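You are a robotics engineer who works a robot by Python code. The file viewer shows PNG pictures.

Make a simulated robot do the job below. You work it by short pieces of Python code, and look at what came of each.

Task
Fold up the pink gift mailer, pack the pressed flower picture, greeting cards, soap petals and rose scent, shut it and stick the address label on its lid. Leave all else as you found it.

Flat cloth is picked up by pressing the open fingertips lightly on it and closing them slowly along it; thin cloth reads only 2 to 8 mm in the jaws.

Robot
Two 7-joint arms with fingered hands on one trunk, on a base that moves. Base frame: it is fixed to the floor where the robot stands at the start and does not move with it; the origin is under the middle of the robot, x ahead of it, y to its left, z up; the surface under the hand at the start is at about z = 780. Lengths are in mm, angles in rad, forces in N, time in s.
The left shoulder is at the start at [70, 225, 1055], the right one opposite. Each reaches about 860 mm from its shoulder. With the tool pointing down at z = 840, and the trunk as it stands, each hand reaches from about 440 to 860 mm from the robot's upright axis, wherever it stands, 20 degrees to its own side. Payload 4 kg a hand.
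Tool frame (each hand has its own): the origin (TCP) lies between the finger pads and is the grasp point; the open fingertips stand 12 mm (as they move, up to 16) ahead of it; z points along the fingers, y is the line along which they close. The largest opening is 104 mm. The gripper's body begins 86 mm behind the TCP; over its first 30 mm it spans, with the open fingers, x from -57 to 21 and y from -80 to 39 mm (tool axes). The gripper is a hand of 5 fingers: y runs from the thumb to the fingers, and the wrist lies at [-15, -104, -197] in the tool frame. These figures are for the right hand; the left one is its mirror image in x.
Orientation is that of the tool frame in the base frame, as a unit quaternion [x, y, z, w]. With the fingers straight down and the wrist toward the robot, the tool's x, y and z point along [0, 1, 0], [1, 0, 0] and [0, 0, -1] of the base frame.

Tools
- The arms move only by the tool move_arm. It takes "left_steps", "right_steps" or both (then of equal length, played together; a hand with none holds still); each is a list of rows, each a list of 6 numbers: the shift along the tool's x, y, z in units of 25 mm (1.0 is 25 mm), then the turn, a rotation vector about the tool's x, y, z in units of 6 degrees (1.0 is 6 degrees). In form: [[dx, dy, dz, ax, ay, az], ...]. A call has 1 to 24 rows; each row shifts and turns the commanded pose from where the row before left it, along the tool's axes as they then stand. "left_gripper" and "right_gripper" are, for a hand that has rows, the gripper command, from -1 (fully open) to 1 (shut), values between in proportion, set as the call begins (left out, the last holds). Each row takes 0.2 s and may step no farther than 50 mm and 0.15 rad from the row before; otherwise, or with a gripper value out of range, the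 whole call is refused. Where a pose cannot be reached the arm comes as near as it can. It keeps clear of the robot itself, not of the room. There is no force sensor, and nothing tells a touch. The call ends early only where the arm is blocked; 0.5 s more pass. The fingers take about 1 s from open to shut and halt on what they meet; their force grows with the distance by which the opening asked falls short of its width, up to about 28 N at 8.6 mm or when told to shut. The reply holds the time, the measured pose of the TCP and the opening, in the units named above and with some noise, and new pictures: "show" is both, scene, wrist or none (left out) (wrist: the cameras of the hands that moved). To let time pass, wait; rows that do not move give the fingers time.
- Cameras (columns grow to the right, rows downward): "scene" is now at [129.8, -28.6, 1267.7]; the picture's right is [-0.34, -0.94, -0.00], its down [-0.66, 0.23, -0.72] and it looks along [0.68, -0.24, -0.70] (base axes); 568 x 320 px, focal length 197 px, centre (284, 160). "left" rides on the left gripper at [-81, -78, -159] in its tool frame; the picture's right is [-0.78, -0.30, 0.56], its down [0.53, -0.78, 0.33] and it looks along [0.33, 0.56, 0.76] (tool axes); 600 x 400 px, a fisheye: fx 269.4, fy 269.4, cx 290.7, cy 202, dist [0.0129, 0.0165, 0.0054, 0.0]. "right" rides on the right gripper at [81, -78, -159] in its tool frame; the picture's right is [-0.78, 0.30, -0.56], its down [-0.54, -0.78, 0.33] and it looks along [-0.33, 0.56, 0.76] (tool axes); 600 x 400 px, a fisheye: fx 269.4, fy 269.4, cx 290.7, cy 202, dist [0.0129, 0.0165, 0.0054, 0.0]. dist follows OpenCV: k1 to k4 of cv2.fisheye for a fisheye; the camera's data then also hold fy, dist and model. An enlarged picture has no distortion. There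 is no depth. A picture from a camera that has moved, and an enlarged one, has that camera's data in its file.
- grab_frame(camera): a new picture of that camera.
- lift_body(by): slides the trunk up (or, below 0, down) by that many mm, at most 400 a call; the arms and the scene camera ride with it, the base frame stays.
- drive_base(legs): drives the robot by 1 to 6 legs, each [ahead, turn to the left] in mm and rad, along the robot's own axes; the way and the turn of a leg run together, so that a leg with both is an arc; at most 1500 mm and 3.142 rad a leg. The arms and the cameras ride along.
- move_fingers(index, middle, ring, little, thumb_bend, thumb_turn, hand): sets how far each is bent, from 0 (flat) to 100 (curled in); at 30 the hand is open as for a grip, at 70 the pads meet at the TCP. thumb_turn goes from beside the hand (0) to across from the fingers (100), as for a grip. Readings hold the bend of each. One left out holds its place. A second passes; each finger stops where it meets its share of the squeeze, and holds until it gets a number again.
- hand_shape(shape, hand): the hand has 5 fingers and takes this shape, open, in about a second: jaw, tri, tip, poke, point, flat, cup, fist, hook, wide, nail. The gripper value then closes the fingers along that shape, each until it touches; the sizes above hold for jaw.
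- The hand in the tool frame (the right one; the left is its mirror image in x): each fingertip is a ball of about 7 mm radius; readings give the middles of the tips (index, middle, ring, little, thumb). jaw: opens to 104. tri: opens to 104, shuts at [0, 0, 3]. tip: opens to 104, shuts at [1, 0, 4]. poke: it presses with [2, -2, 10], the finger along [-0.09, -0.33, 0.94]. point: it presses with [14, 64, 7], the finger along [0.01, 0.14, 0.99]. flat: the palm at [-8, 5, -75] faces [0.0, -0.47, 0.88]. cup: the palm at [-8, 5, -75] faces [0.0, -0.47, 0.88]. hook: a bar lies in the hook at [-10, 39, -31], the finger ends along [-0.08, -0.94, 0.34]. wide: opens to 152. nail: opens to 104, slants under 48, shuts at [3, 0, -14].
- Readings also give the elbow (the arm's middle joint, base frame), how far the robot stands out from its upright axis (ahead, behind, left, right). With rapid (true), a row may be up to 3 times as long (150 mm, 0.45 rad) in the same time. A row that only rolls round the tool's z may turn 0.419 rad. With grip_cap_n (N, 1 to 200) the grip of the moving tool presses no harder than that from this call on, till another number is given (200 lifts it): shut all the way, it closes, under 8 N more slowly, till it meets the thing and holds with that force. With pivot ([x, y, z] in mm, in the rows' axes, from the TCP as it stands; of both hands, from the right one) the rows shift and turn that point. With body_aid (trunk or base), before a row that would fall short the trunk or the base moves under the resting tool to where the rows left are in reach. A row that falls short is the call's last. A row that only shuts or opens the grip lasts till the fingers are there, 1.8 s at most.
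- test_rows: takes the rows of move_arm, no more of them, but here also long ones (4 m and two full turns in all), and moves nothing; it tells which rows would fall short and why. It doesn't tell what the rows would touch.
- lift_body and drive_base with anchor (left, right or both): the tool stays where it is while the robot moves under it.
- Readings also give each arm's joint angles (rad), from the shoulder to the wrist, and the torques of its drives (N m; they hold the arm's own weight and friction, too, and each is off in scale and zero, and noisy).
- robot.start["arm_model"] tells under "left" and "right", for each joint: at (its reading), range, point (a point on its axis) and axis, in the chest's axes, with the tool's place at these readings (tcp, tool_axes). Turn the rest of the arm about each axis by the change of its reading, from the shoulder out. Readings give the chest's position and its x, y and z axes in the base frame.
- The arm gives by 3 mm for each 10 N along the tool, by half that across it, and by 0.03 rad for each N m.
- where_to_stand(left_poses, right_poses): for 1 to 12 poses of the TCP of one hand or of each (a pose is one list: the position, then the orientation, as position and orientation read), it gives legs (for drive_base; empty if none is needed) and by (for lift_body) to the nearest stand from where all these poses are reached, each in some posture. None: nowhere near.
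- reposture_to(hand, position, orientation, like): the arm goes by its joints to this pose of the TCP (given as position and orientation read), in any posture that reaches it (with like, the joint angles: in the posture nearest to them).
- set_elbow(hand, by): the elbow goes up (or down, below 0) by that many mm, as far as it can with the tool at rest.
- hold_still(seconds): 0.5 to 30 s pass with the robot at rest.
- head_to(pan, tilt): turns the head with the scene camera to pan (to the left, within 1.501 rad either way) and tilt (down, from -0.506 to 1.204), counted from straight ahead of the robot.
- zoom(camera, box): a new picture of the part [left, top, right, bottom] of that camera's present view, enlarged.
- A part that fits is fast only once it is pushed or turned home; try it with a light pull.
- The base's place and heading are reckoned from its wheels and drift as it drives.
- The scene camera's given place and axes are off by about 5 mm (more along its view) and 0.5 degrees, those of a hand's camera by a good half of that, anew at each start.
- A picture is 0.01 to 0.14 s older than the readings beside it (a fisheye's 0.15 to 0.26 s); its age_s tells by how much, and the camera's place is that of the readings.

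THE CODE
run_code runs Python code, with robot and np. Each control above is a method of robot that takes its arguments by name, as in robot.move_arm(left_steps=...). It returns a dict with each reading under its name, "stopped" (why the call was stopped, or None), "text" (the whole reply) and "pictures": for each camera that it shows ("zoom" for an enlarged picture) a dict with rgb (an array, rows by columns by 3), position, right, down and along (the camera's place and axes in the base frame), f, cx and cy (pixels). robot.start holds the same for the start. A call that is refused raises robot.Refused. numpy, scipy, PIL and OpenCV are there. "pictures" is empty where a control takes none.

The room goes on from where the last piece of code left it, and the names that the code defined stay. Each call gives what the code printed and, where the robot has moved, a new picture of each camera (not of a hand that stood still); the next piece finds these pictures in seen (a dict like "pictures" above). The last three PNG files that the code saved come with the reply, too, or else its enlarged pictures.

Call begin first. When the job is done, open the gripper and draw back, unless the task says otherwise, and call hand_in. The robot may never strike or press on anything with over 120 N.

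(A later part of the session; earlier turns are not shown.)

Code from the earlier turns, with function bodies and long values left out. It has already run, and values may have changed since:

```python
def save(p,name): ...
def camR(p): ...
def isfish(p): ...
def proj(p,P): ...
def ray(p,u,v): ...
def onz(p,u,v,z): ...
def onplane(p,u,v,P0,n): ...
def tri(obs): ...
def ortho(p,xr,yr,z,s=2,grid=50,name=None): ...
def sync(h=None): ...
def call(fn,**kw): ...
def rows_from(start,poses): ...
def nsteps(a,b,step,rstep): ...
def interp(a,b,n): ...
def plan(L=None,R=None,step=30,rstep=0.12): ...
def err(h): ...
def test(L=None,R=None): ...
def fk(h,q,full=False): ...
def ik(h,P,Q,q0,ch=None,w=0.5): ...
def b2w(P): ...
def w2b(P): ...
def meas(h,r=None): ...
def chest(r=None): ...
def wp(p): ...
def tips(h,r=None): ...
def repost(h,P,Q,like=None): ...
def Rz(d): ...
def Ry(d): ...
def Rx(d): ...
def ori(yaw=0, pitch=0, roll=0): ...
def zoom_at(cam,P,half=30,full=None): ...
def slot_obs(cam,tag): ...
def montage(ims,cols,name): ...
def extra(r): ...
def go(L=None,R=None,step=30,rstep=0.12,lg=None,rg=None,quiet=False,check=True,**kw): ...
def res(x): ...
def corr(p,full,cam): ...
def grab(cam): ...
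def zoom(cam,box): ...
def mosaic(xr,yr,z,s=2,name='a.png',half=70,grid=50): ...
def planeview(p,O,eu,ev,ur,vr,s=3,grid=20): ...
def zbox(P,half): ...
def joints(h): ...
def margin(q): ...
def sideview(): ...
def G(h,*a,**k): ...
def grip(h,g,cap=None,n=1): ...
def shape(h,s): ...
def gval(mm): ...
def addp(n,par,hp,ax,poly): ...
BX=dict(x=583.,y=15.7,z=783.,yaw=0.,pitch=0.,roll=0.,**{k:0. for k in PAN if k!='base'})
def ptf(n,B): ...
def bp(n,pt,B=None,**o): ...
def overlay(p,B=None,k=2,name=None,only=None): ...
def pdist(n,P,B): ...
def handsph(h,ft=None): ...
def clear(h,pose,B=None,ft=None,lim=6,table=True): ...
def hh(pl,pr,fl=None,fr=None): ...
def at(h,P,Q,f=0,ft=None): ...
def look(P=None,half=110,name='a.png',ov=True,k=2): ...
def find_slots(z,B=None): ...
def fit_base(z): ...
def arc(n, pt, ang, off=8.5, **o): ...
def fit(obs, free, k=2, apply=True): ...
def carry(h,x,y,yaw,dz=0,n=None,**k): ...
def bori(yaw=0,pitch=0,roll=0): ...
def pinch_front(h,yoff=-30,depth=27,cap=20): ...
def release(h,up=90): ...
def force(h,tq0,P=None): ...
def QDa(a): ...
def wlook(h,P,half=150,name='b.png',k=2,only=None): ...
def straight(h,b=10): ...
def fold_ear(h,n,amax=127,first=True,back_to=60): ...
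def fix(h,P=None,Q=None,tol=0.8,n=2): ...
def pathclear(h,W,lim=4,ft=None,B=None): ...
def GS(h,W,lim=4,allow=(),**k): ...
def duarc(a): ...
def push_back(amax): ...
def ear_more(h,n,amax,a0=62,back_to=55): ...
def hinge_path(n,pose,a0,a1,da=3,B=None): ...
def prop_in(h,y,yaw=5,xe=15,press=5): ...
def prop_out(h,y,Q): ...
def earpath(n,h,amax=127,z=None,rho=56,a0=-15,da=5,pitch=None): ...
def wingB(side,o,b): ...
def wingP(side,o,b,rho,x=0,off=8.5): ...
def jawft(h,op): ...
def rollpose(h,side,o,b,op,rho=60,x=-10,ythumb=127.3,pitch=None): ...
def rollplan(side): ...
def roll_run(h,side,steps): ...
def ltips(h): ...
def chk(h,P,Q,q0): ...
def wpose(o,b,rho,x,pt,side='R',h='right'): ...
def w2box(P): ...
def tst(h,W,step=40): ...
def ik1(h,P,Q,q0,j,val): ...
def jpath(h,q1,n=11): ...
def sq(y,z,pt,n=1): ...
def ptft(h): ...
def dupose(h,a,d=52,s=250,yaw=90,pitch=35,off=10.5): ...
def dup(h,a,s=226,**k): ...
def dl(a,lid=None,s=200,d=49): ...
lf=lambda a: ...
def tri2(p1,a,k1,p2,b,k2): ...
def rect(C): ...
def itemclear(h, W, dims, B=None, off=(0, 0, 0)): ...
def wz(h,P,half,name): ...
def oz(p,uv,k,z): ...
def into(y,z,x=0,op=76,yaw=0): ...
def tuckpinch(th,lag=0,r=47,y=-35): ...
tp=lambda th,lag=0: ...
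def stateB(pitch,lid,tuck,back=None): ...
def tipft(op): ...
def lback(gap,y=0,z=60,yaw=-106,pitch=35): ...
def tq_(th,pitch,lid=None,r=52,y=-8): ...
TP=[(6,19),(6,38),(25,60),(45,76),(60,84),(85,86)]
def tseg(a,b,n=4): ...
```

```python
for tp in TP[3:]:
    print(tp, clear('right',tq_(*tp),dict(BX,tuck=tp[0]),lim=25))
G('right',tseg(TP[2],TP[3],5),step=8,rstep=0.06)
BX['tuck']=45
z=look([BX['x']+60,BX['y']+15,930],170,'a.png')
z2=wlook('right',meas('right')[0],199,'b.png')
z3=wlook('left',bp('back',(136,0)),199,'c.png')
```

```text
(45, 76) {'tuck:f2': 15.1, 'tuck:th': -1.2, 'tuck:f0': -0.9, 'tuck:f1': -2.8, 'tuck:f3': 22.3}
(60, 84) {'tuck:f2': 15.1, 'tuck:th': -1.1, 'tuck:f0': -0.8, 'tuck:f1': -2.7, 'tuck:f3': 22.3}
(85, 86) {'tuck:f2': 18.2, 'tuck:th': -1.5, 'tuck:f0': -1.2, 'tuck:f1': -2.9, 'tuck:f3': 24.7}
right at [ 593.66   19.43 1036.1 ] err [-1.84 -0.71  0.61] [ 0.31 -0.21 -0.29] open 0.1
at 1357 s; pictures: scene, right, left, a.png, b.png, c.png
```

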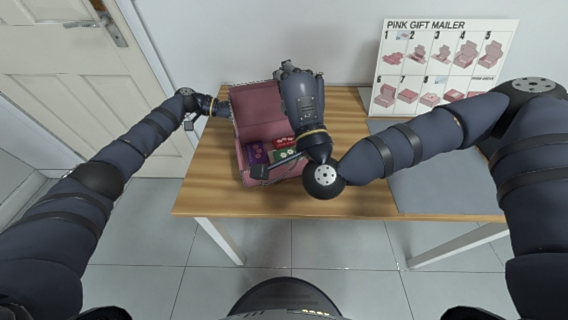

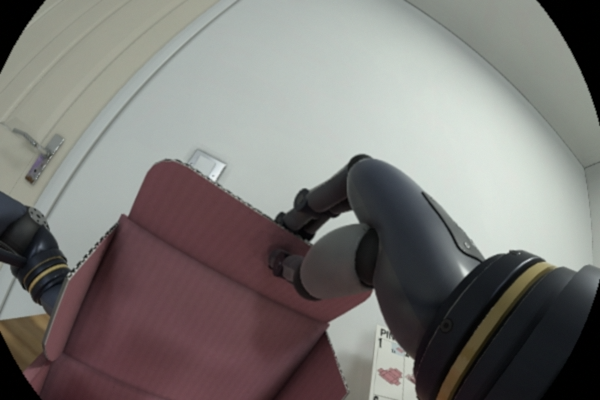

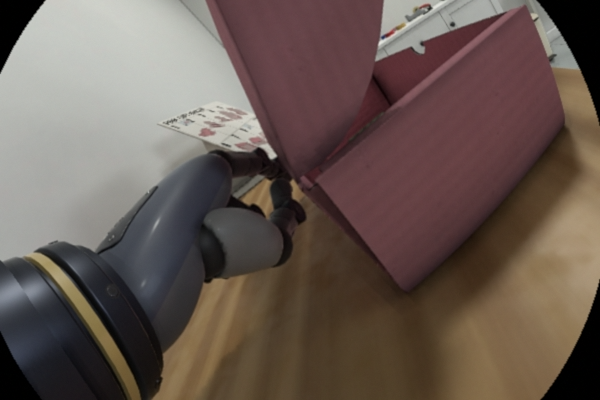

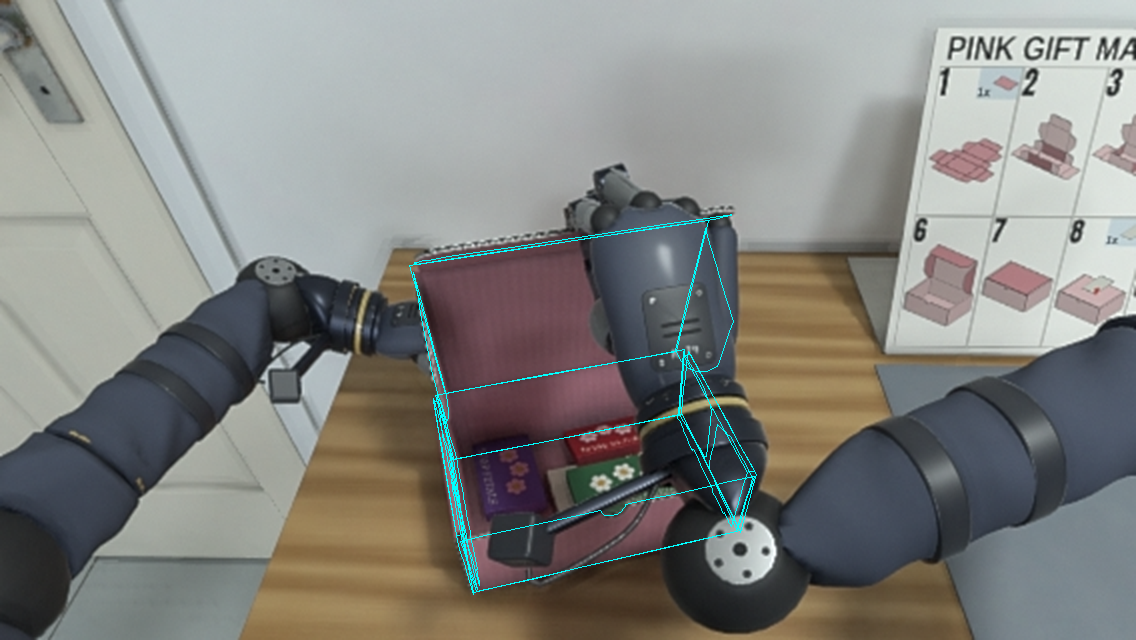

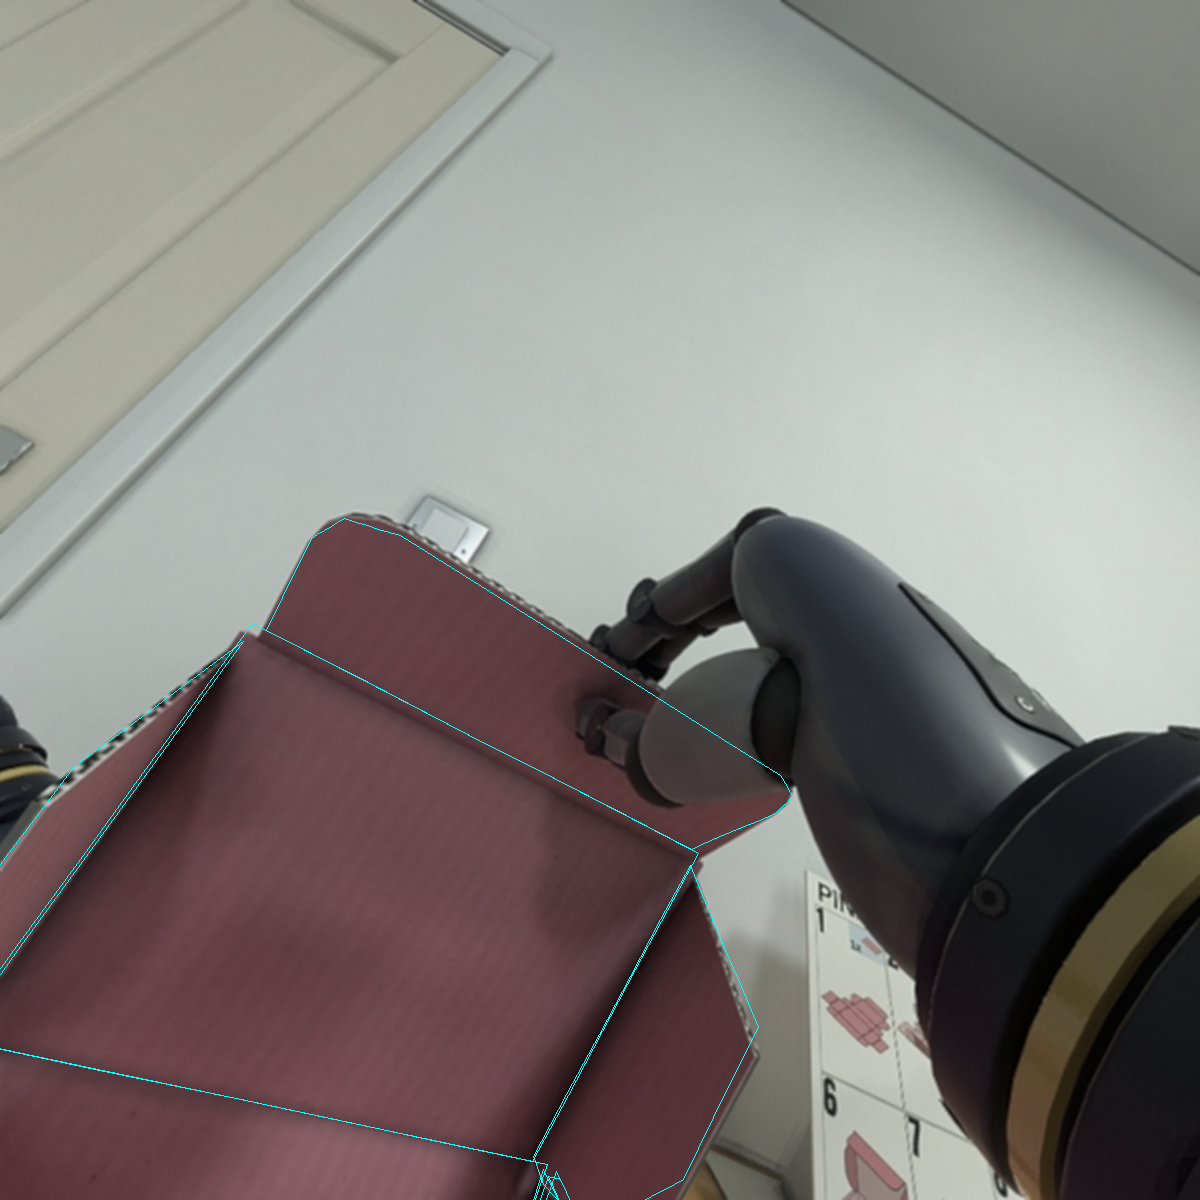

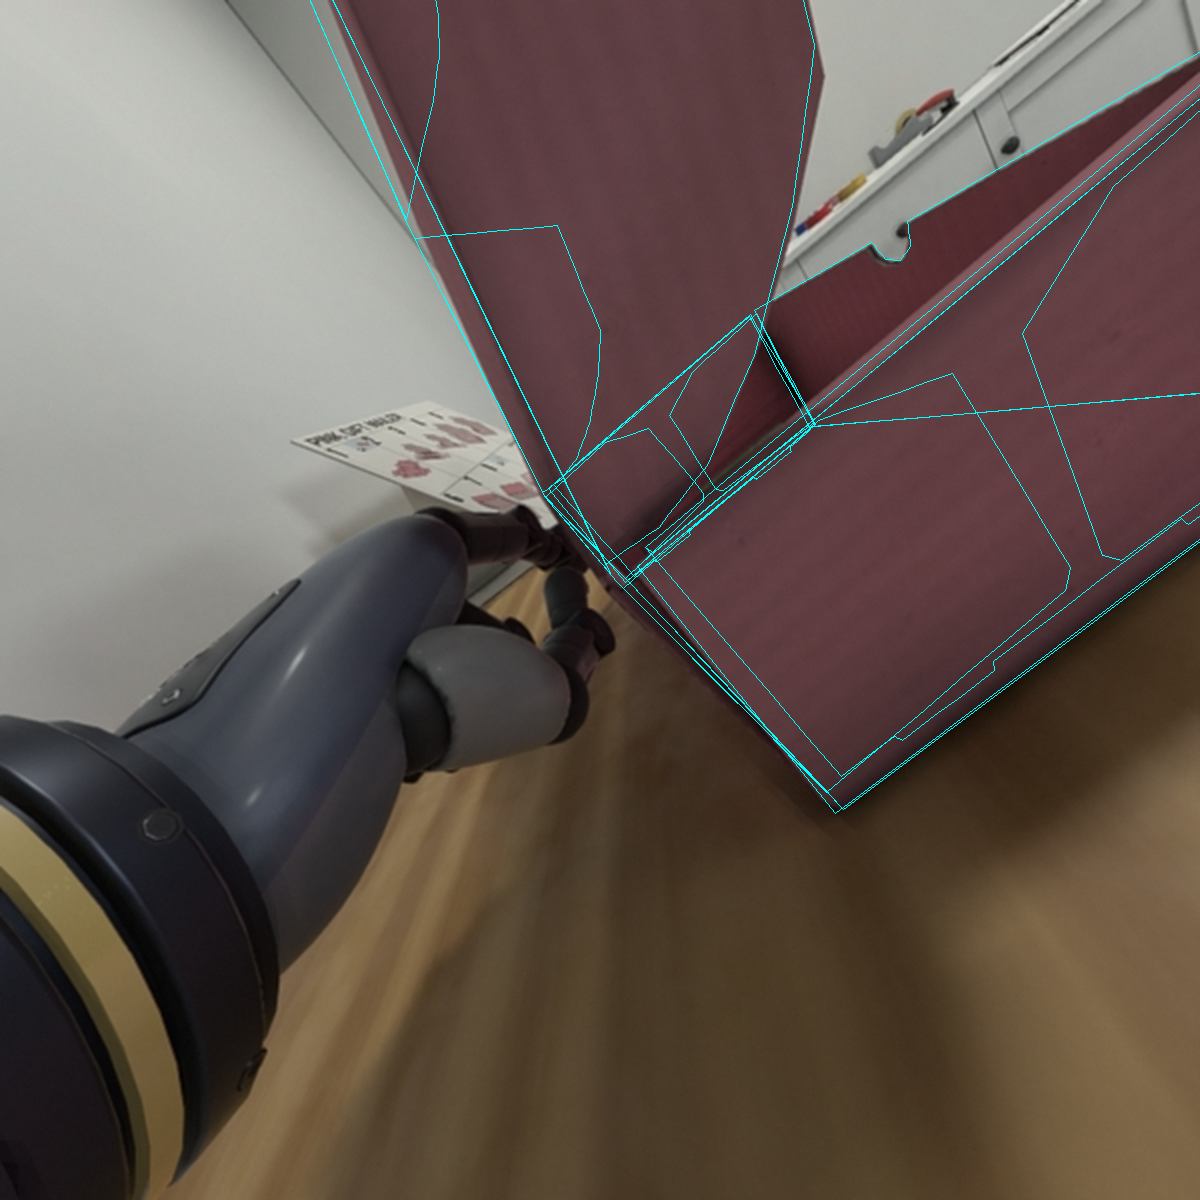

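```python
G('right',tseg(TP[3],TP[4],4),step=8,rstep=0.06)
BX['tuck']=60
z2=wlook('right',meas('right')[0],199,'a.png')
G('right',tseg(TP[4],(73,85),4),step=8,rstep=0.06)
BX['tuck']=73
z2=wlook('right',meas('right')[0],199,'b.png')
z3=wlook('left',bp('back',(136,0)),199,'c.png')
```

```text
right at [ 587.92   19.28 1024.2 ] err [-1.99  0.81  1.49] [ 0.48 -0.28 -0.07] open 0.1
right at [ 585.94   20.04 1012.7 ] err [-1.81  2.22  1.61] [ 0.45 -0.32 -0.06] open 0.1
at 1360 s; pictures: scene, right, left, a.png, b.png, c.png
```

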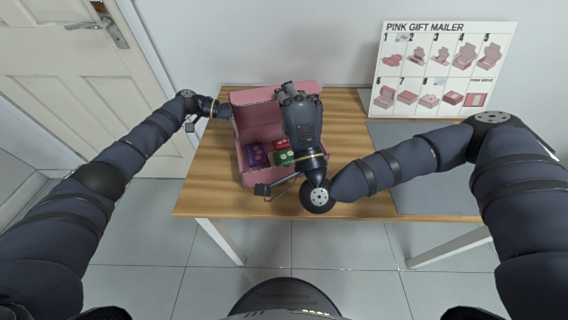

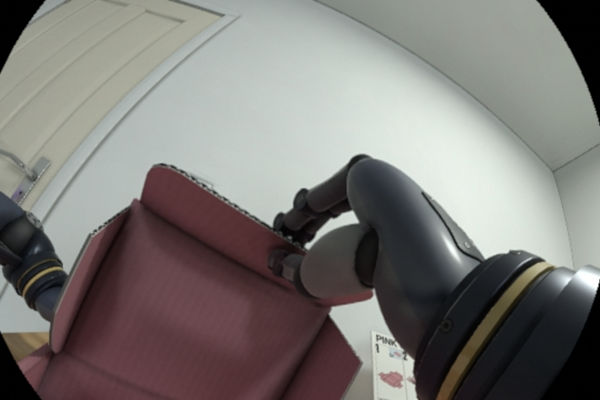

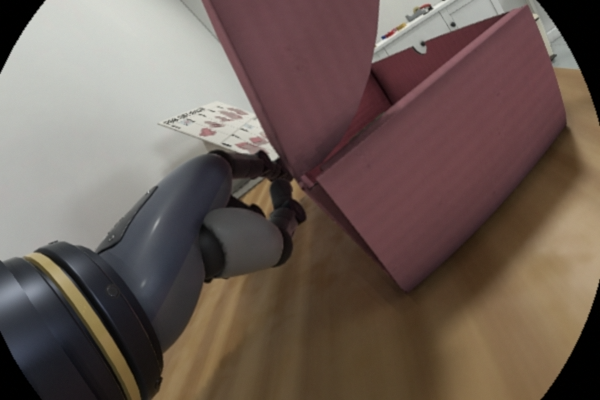

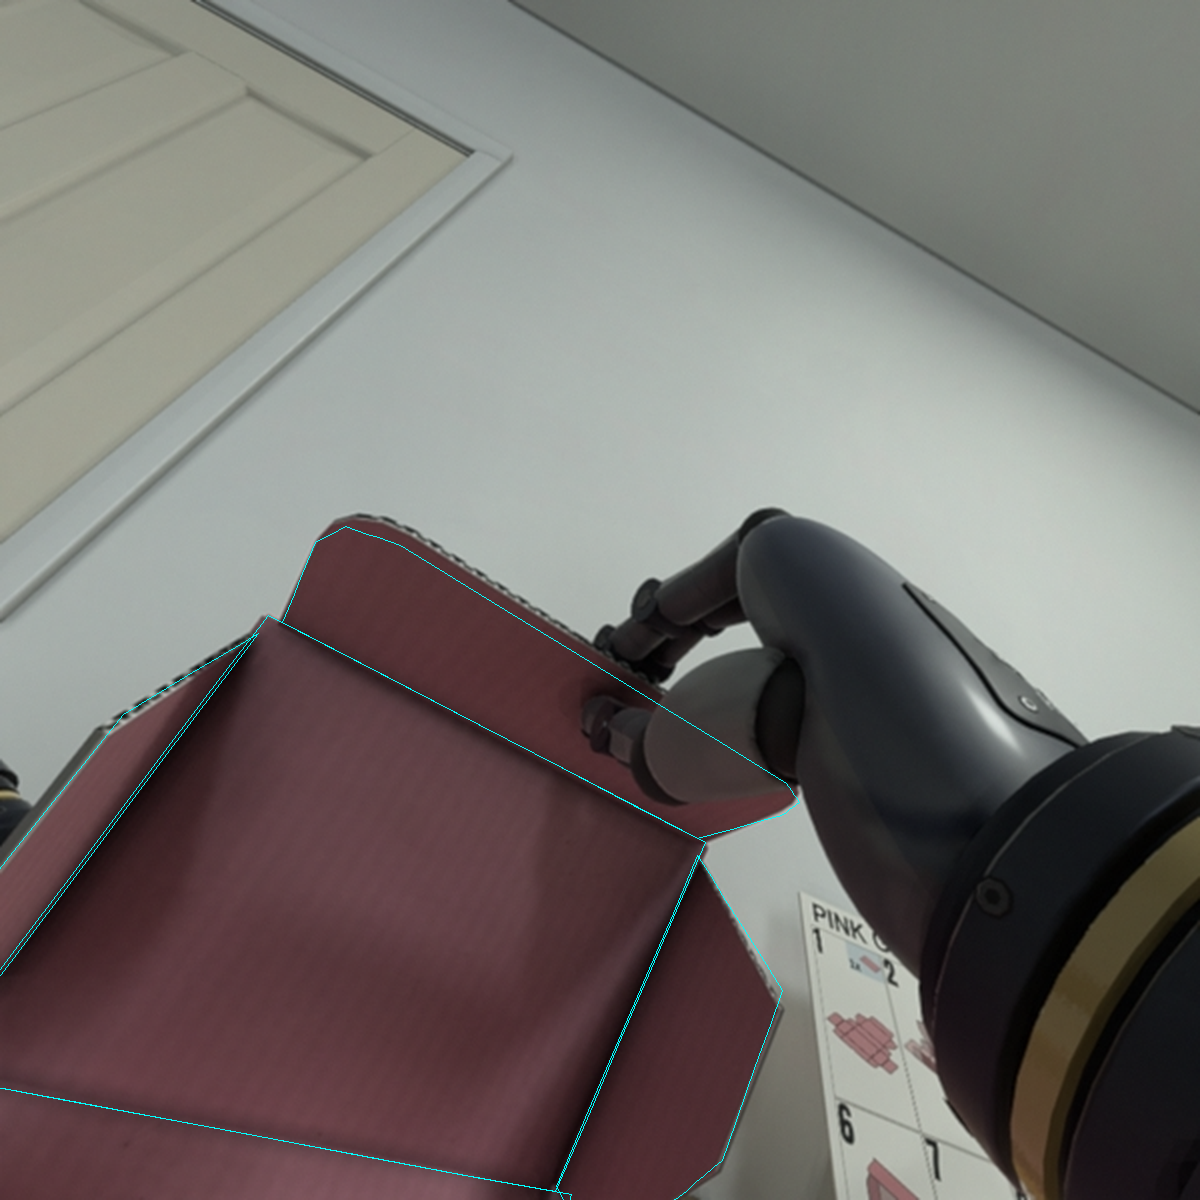

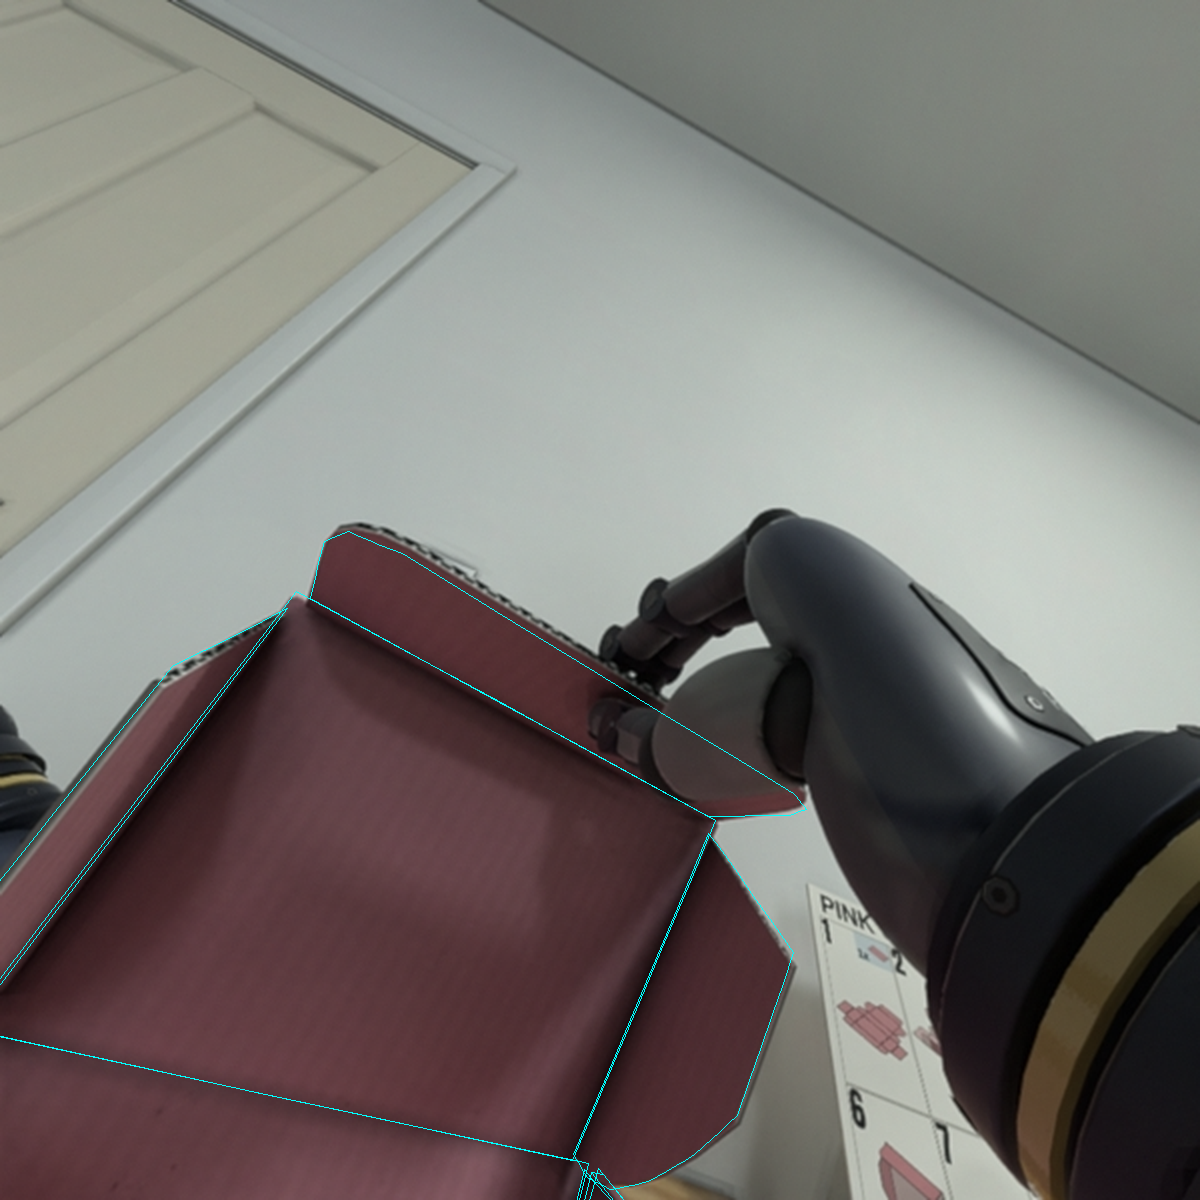

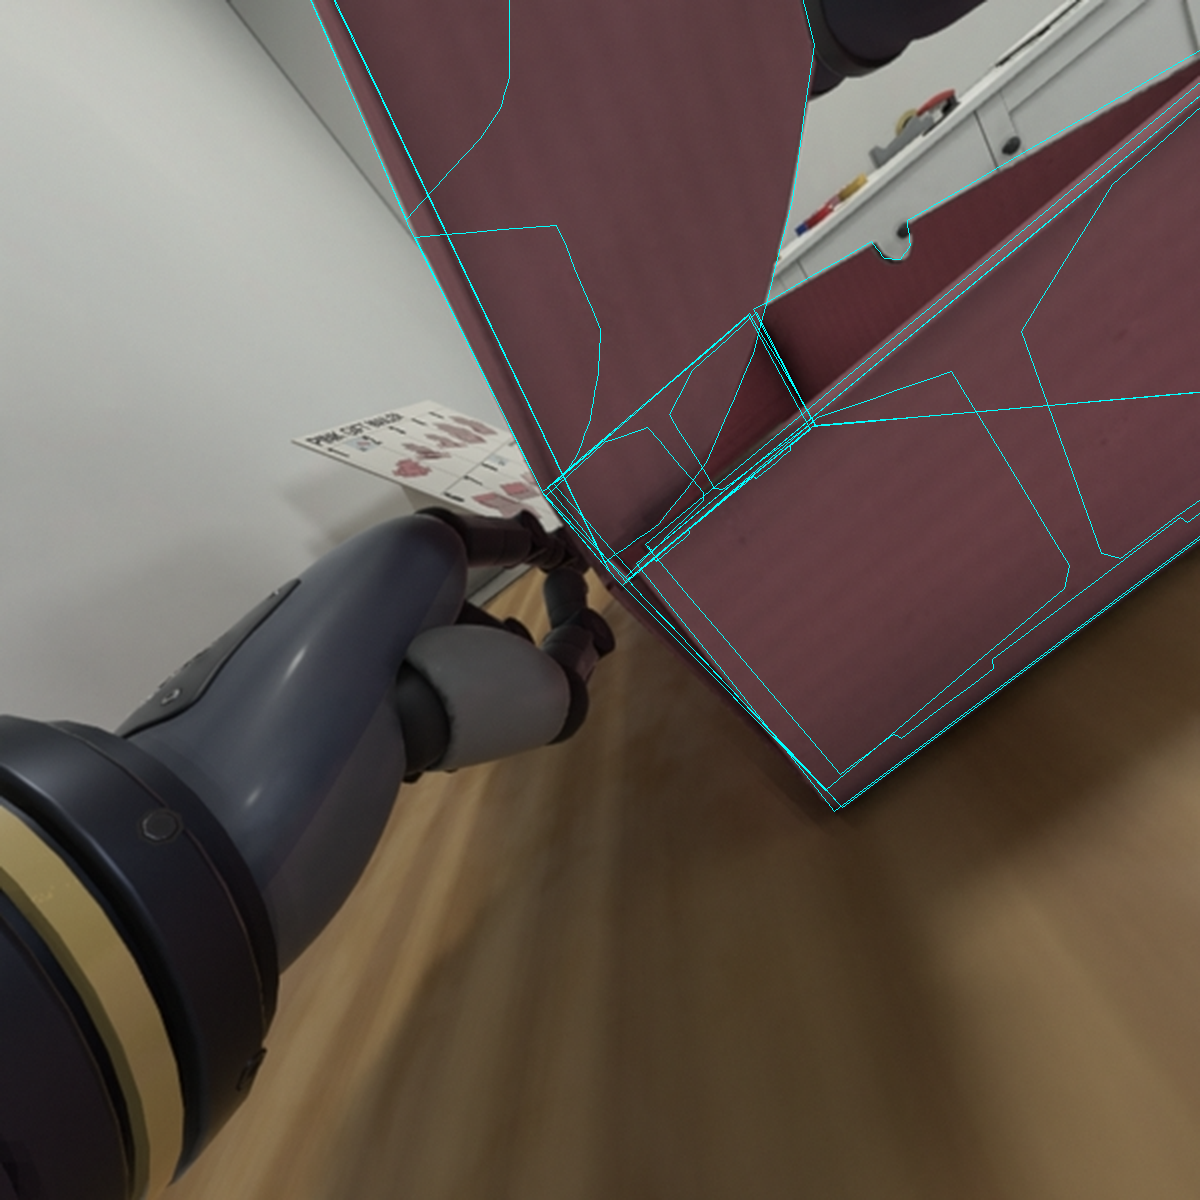

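```python
W=tseg((73,85),(85,86),3)+tseg((85,86),(100,90),4)
print(tst('right',W))
print(clear('right',tq_(100,90),dict(BX,tuck=100),lim=25))
G('right',W[:3],step=8,rstep=0.06)
BX['tuck']=85
z2=wlook('right',meas('right')[0],199,'a.png')
print(joints('right'))
```

```text
7 every row is in reach
right fingertips at the last pose, as now bent (base frame): [[756.0, 207.0, 991.0], [754.0, 190.0, 991.0], [682.0, 182.0, 981.0], [676.0, 171.0, 980.0], [754.0, 199.0, 978.0]]
True
{'tuck:f2': 21.1, 'tuck:th': -2.2, 'tuck:f0': -3.3, 'tuck:f1': -2.9}
right at [ 586.69   18.62 1000.9 ] err [-1.33  0.72  0.74] [ 0.56 -0.08  0.29] open 0.1
[ 1.41  0.45 -1.97  2.19 -0.97 -1.72  1.82]
at 1361 s; pictures: scene, right, a.png
```

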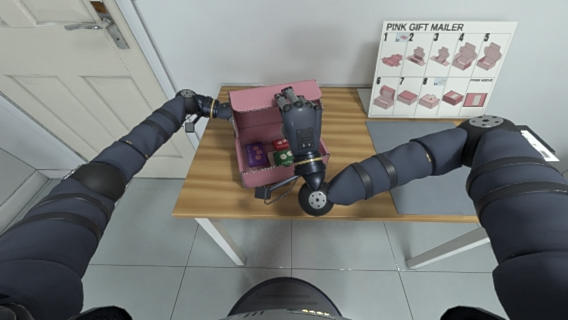

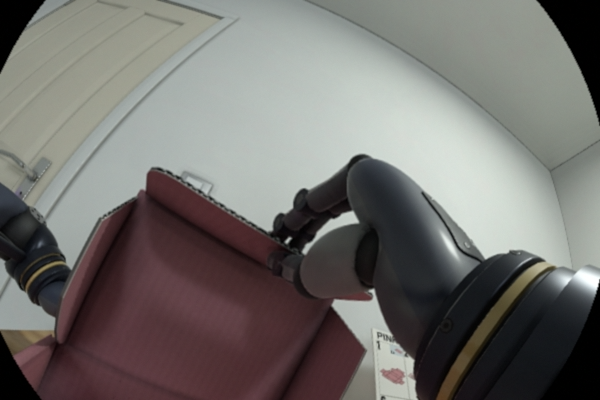

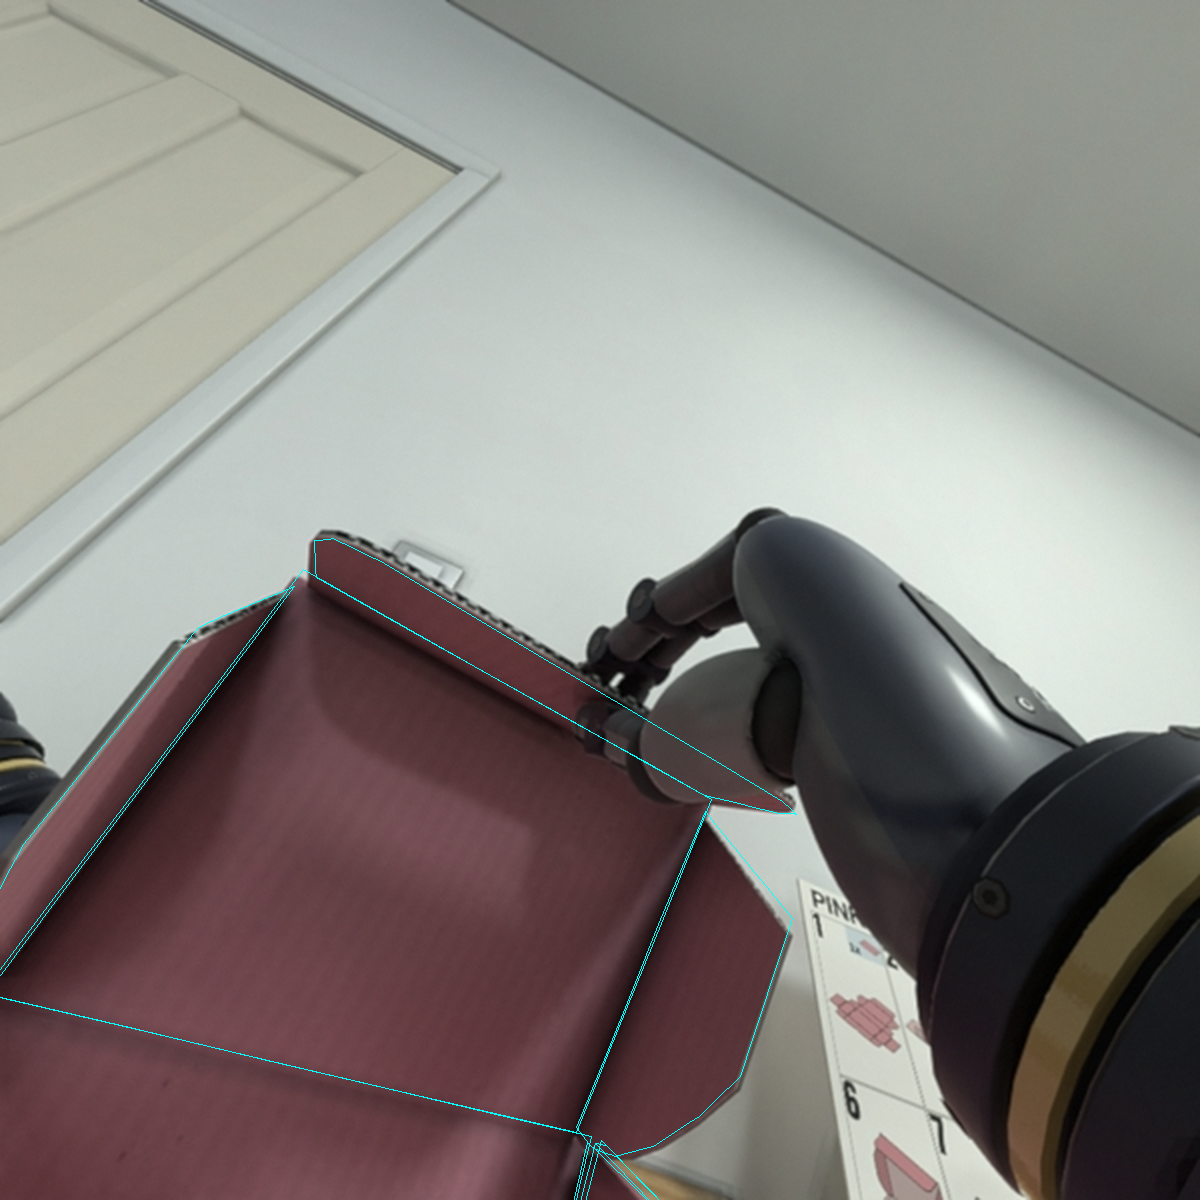

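```python
G('right',W[3:],step=8,rstep=0.06)
BX['tuck']=100
z2=wlook('right',meas('right')[0],199,'a.png')
z=look([BX['x']+40,BX['y']+15,930],170,'b.png')
z3=wlook('left',bp('back',(136,0)),199,'c.png')
print(joints('right'))
```

```text
right at [588.53  19.88 988.4 ] err [-2.84  0.98  1.6 ] [ 0.35 -0.6  -0.09] open 0.1
[ 1.34  0.45 -1.96  2.12 -1.1  -1.71  1.84]
at 1362 s; pictures: scene, right, left, a.png, b.png, c.png
```

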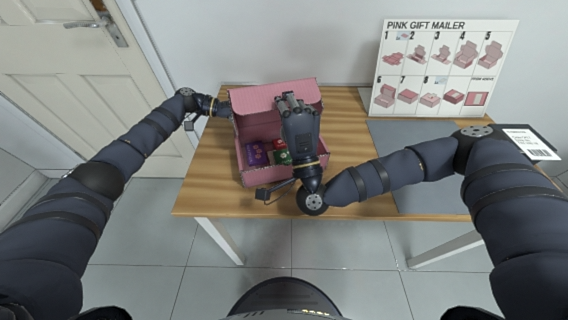

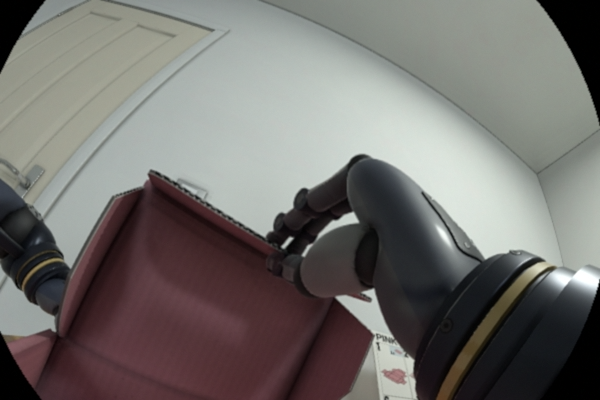

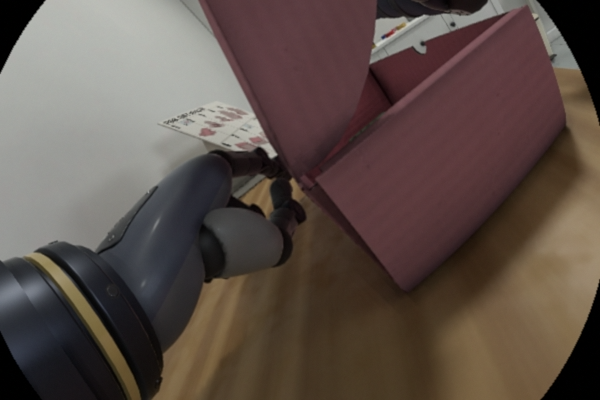

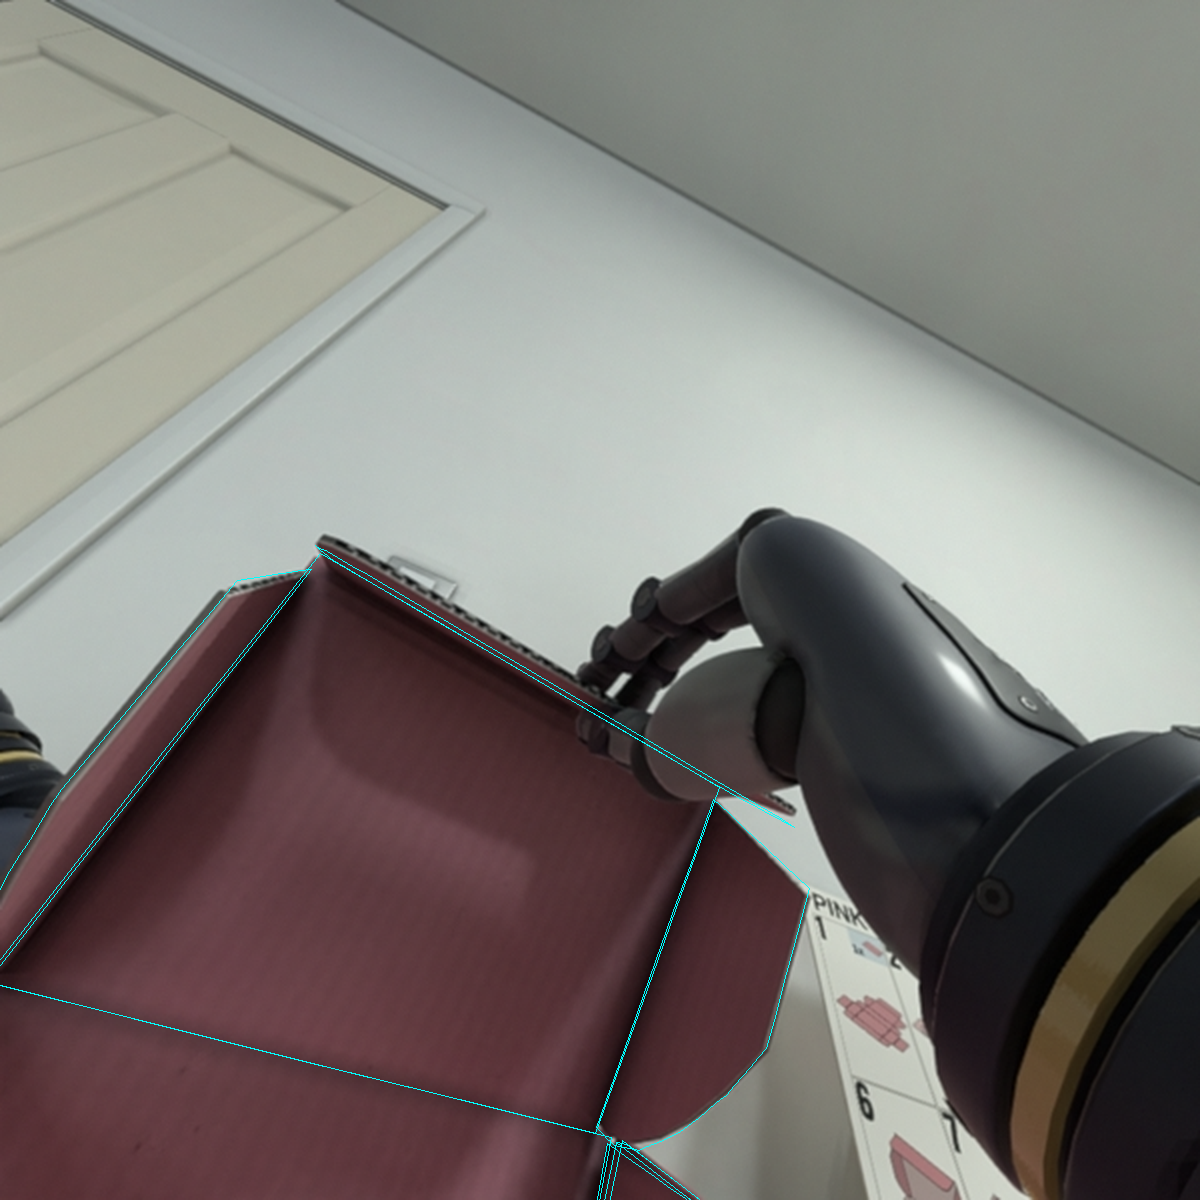

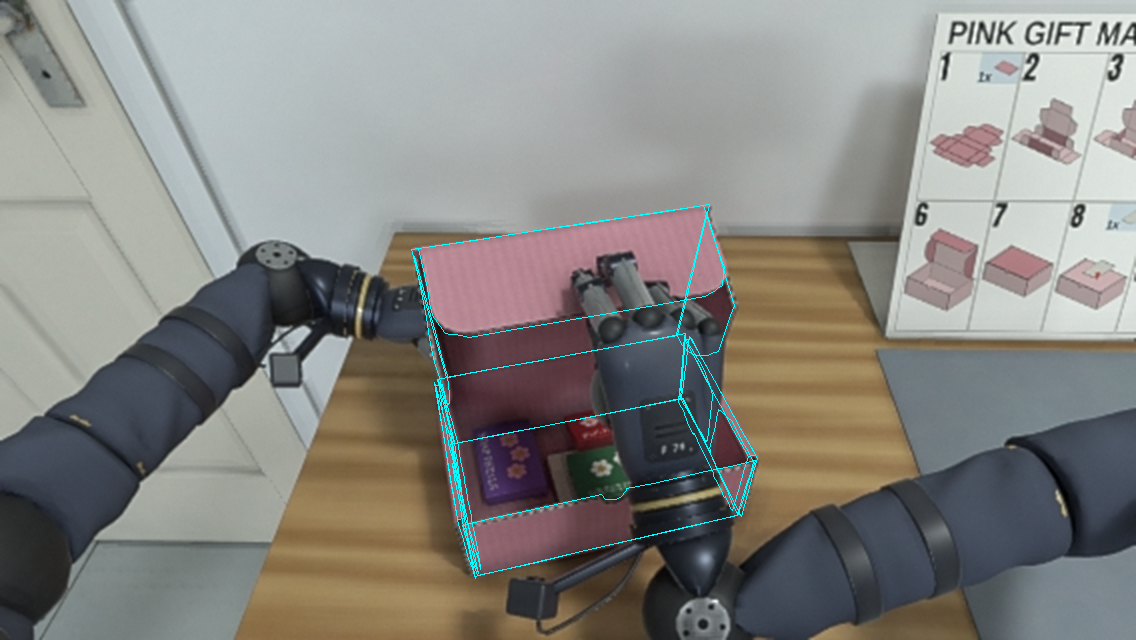

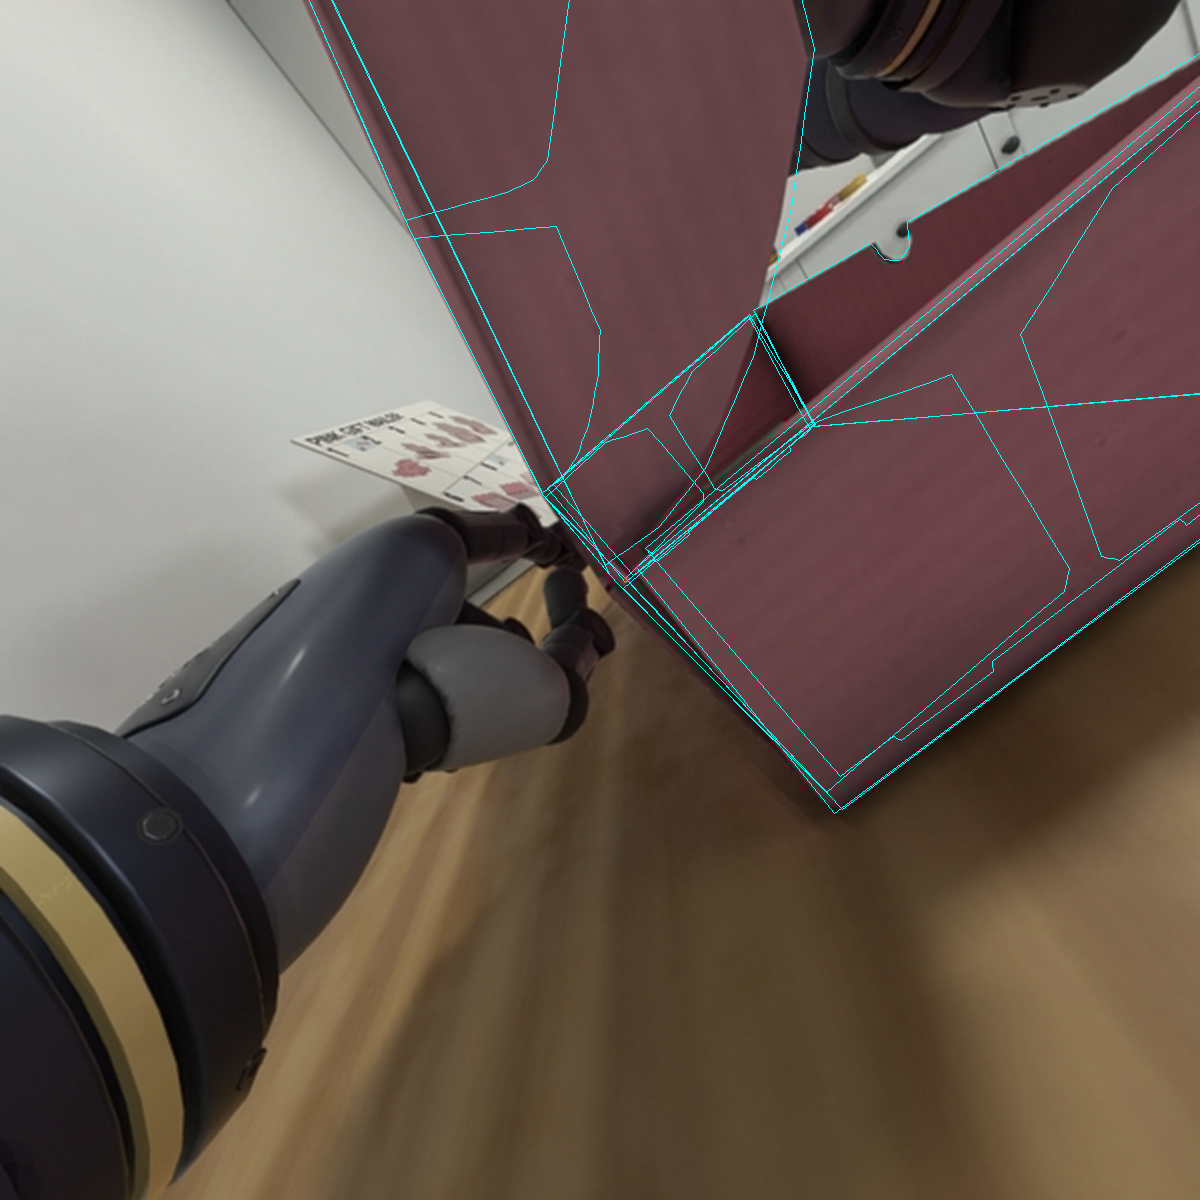

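```python
W=tseg((100,90),(85,86),3)+tseg((85,86),(63,80),4)
G('right',W,step=8,rstep=0.06)
grip('right',gval(40),n=3)
BX['tuck']=62
z2=wlook('right',meas('right')[0],199,'a.png')
W=[tq_(62,78,r=70),tq_(62,72,r=95),tq_(55,60,r=120)]
print(tst('right',W)); print(pathclear('right',W,8))
```

```text
right at [ 588.91   19.28 1017.4 ] err [-0.32  1.02 -2.93] [ 0.18 -0.05 -0.14] open 0.1
right opening 38.9 {}
4 right hand would fall short: row 3, 4 (row 3: joint 4 at its end (1 is at the shoulder); short by 6.0 mm and 0.035 rad; the last pose is in reach with the trunk moved by -100.0 mm; with body_aid the robot looks for a place from which the rows are in reach)
right fingertips at the last pose, as now bent (base frame): [[706.0, 213.0, 1073.0], [704.0, 195.0, 1074.0], [634.0, 188.0, 1073.0], [626.0, 178.0, 1075.0], [677.0, 208.0, 1026.0]]
False
{}
at 1366 s; pictures: scene, right, left, a.png
```

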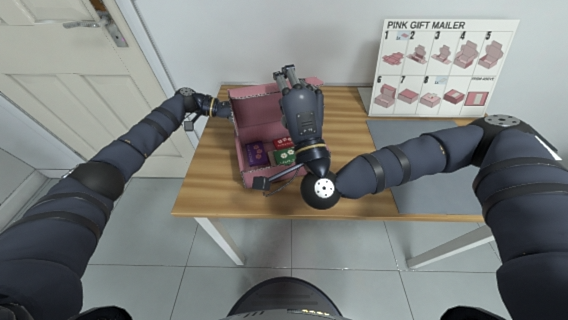

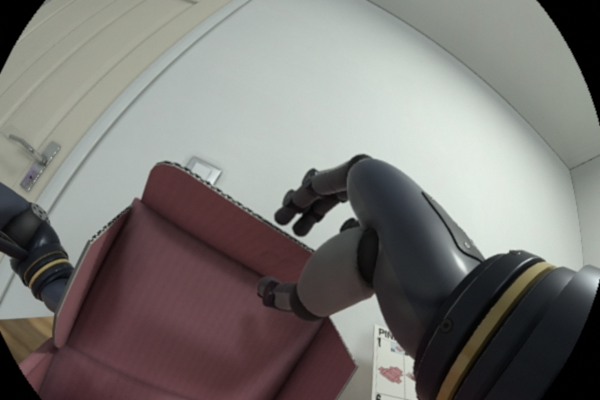

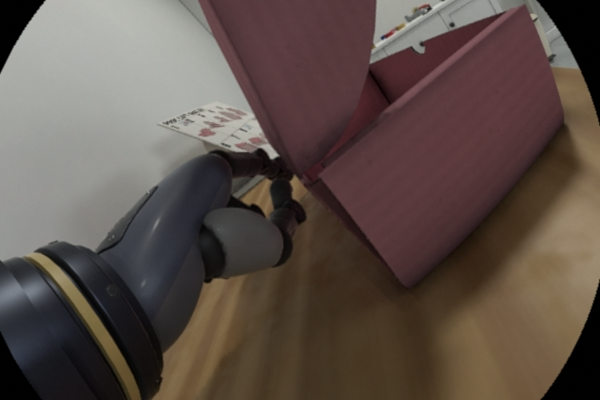

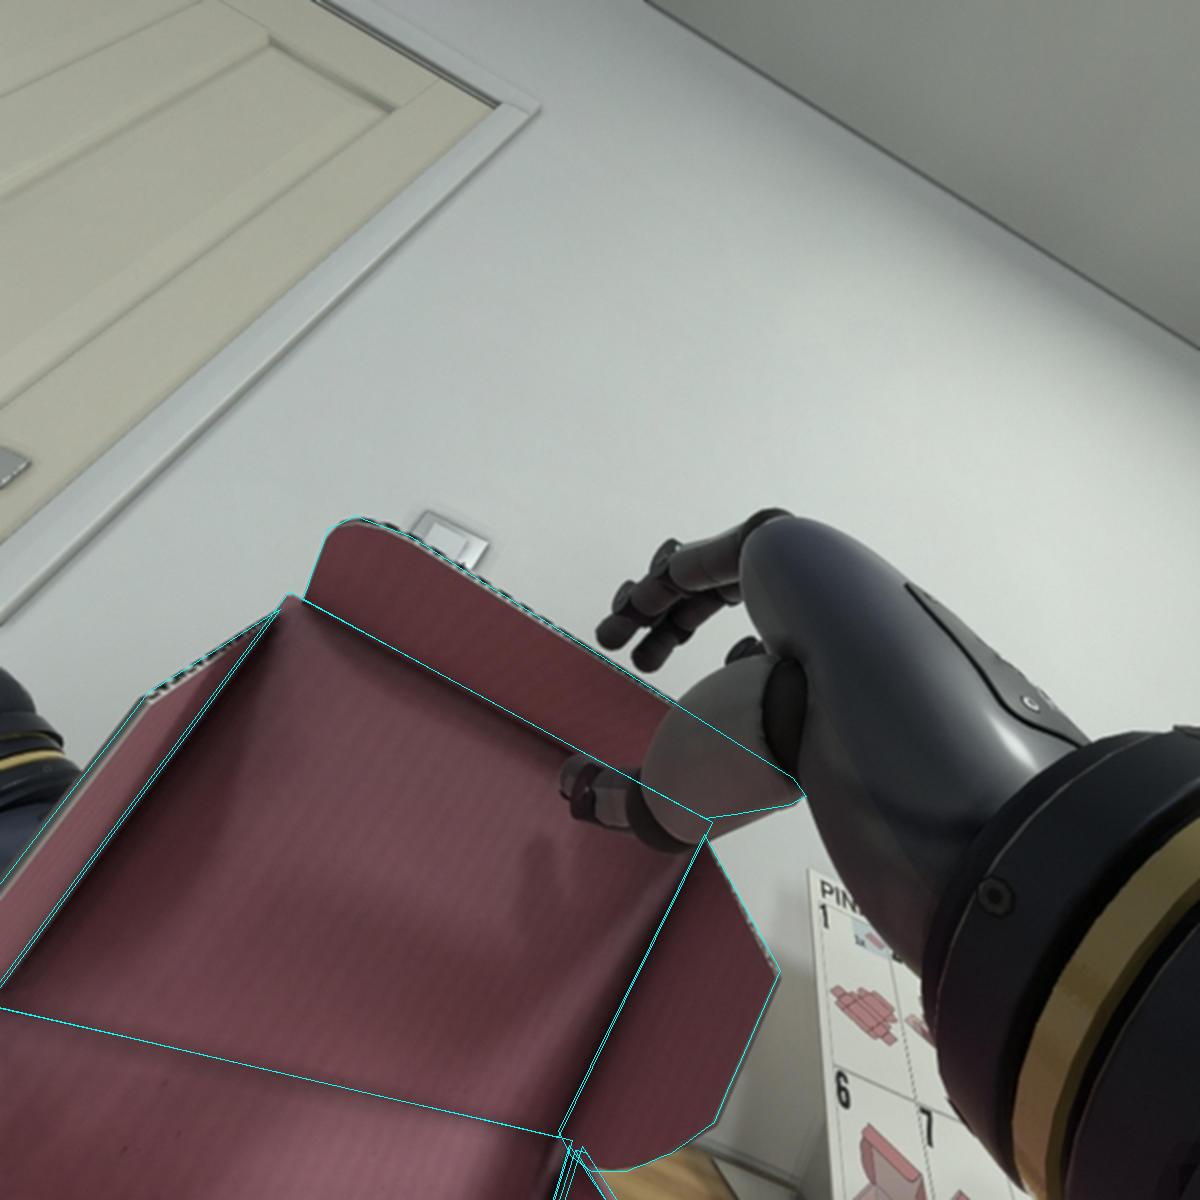

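```python
def tqy(th,pitch,yaw,r,y=-8):
    P=bp('tuck',(304+r,y,-0.75),dict(BX,tuck=th)); Q=bori(yaw,pitch); return (P-Q.apply([0,0,3.5]),Q)
for W in [[tqy(62,70,0,68),tqy(62,60,0,92),tqy(55,45,0,105)],[tqy(62,72,8,68,-15),tqy(62,62,15,95,-25),tqy(50,45,15,110,-40)]]:
    print(tst('right',W)); print(pathclear('right',W,8))
import inspect
```

```text
6 every row is in reach
right fingertips at the last pose, as now bent (base frame): [[726.0, 210.0, 1063.0], [724.0, 193.0, 1064.0], [656.0, 185.0, 1081.0], [649.0, 175.0, 1085.0], [685.0, 207.0, 1025.0]]
True
{}
7 right hand would fall short: row 4, 5, 6, 7 (row 4: joint 4 at its end (1 is at the shoulder); short by 6.0 mm and 0.035 rad; another posture of the arm reaches the last pose; with body_aid the robot looks for a place from which the rows are in reach)
right fingertips at the last pose, as now bent (base frame): [[719.0, 184.0, 1074.0], [722.0, 166.0, 1074.0], [658.0, 141.0, 1091.0], [654.0, 130.0, 1095.0], [681.0, 170.0, 1035.0]]
False
{}
at 1366 s; pictures: scene
```

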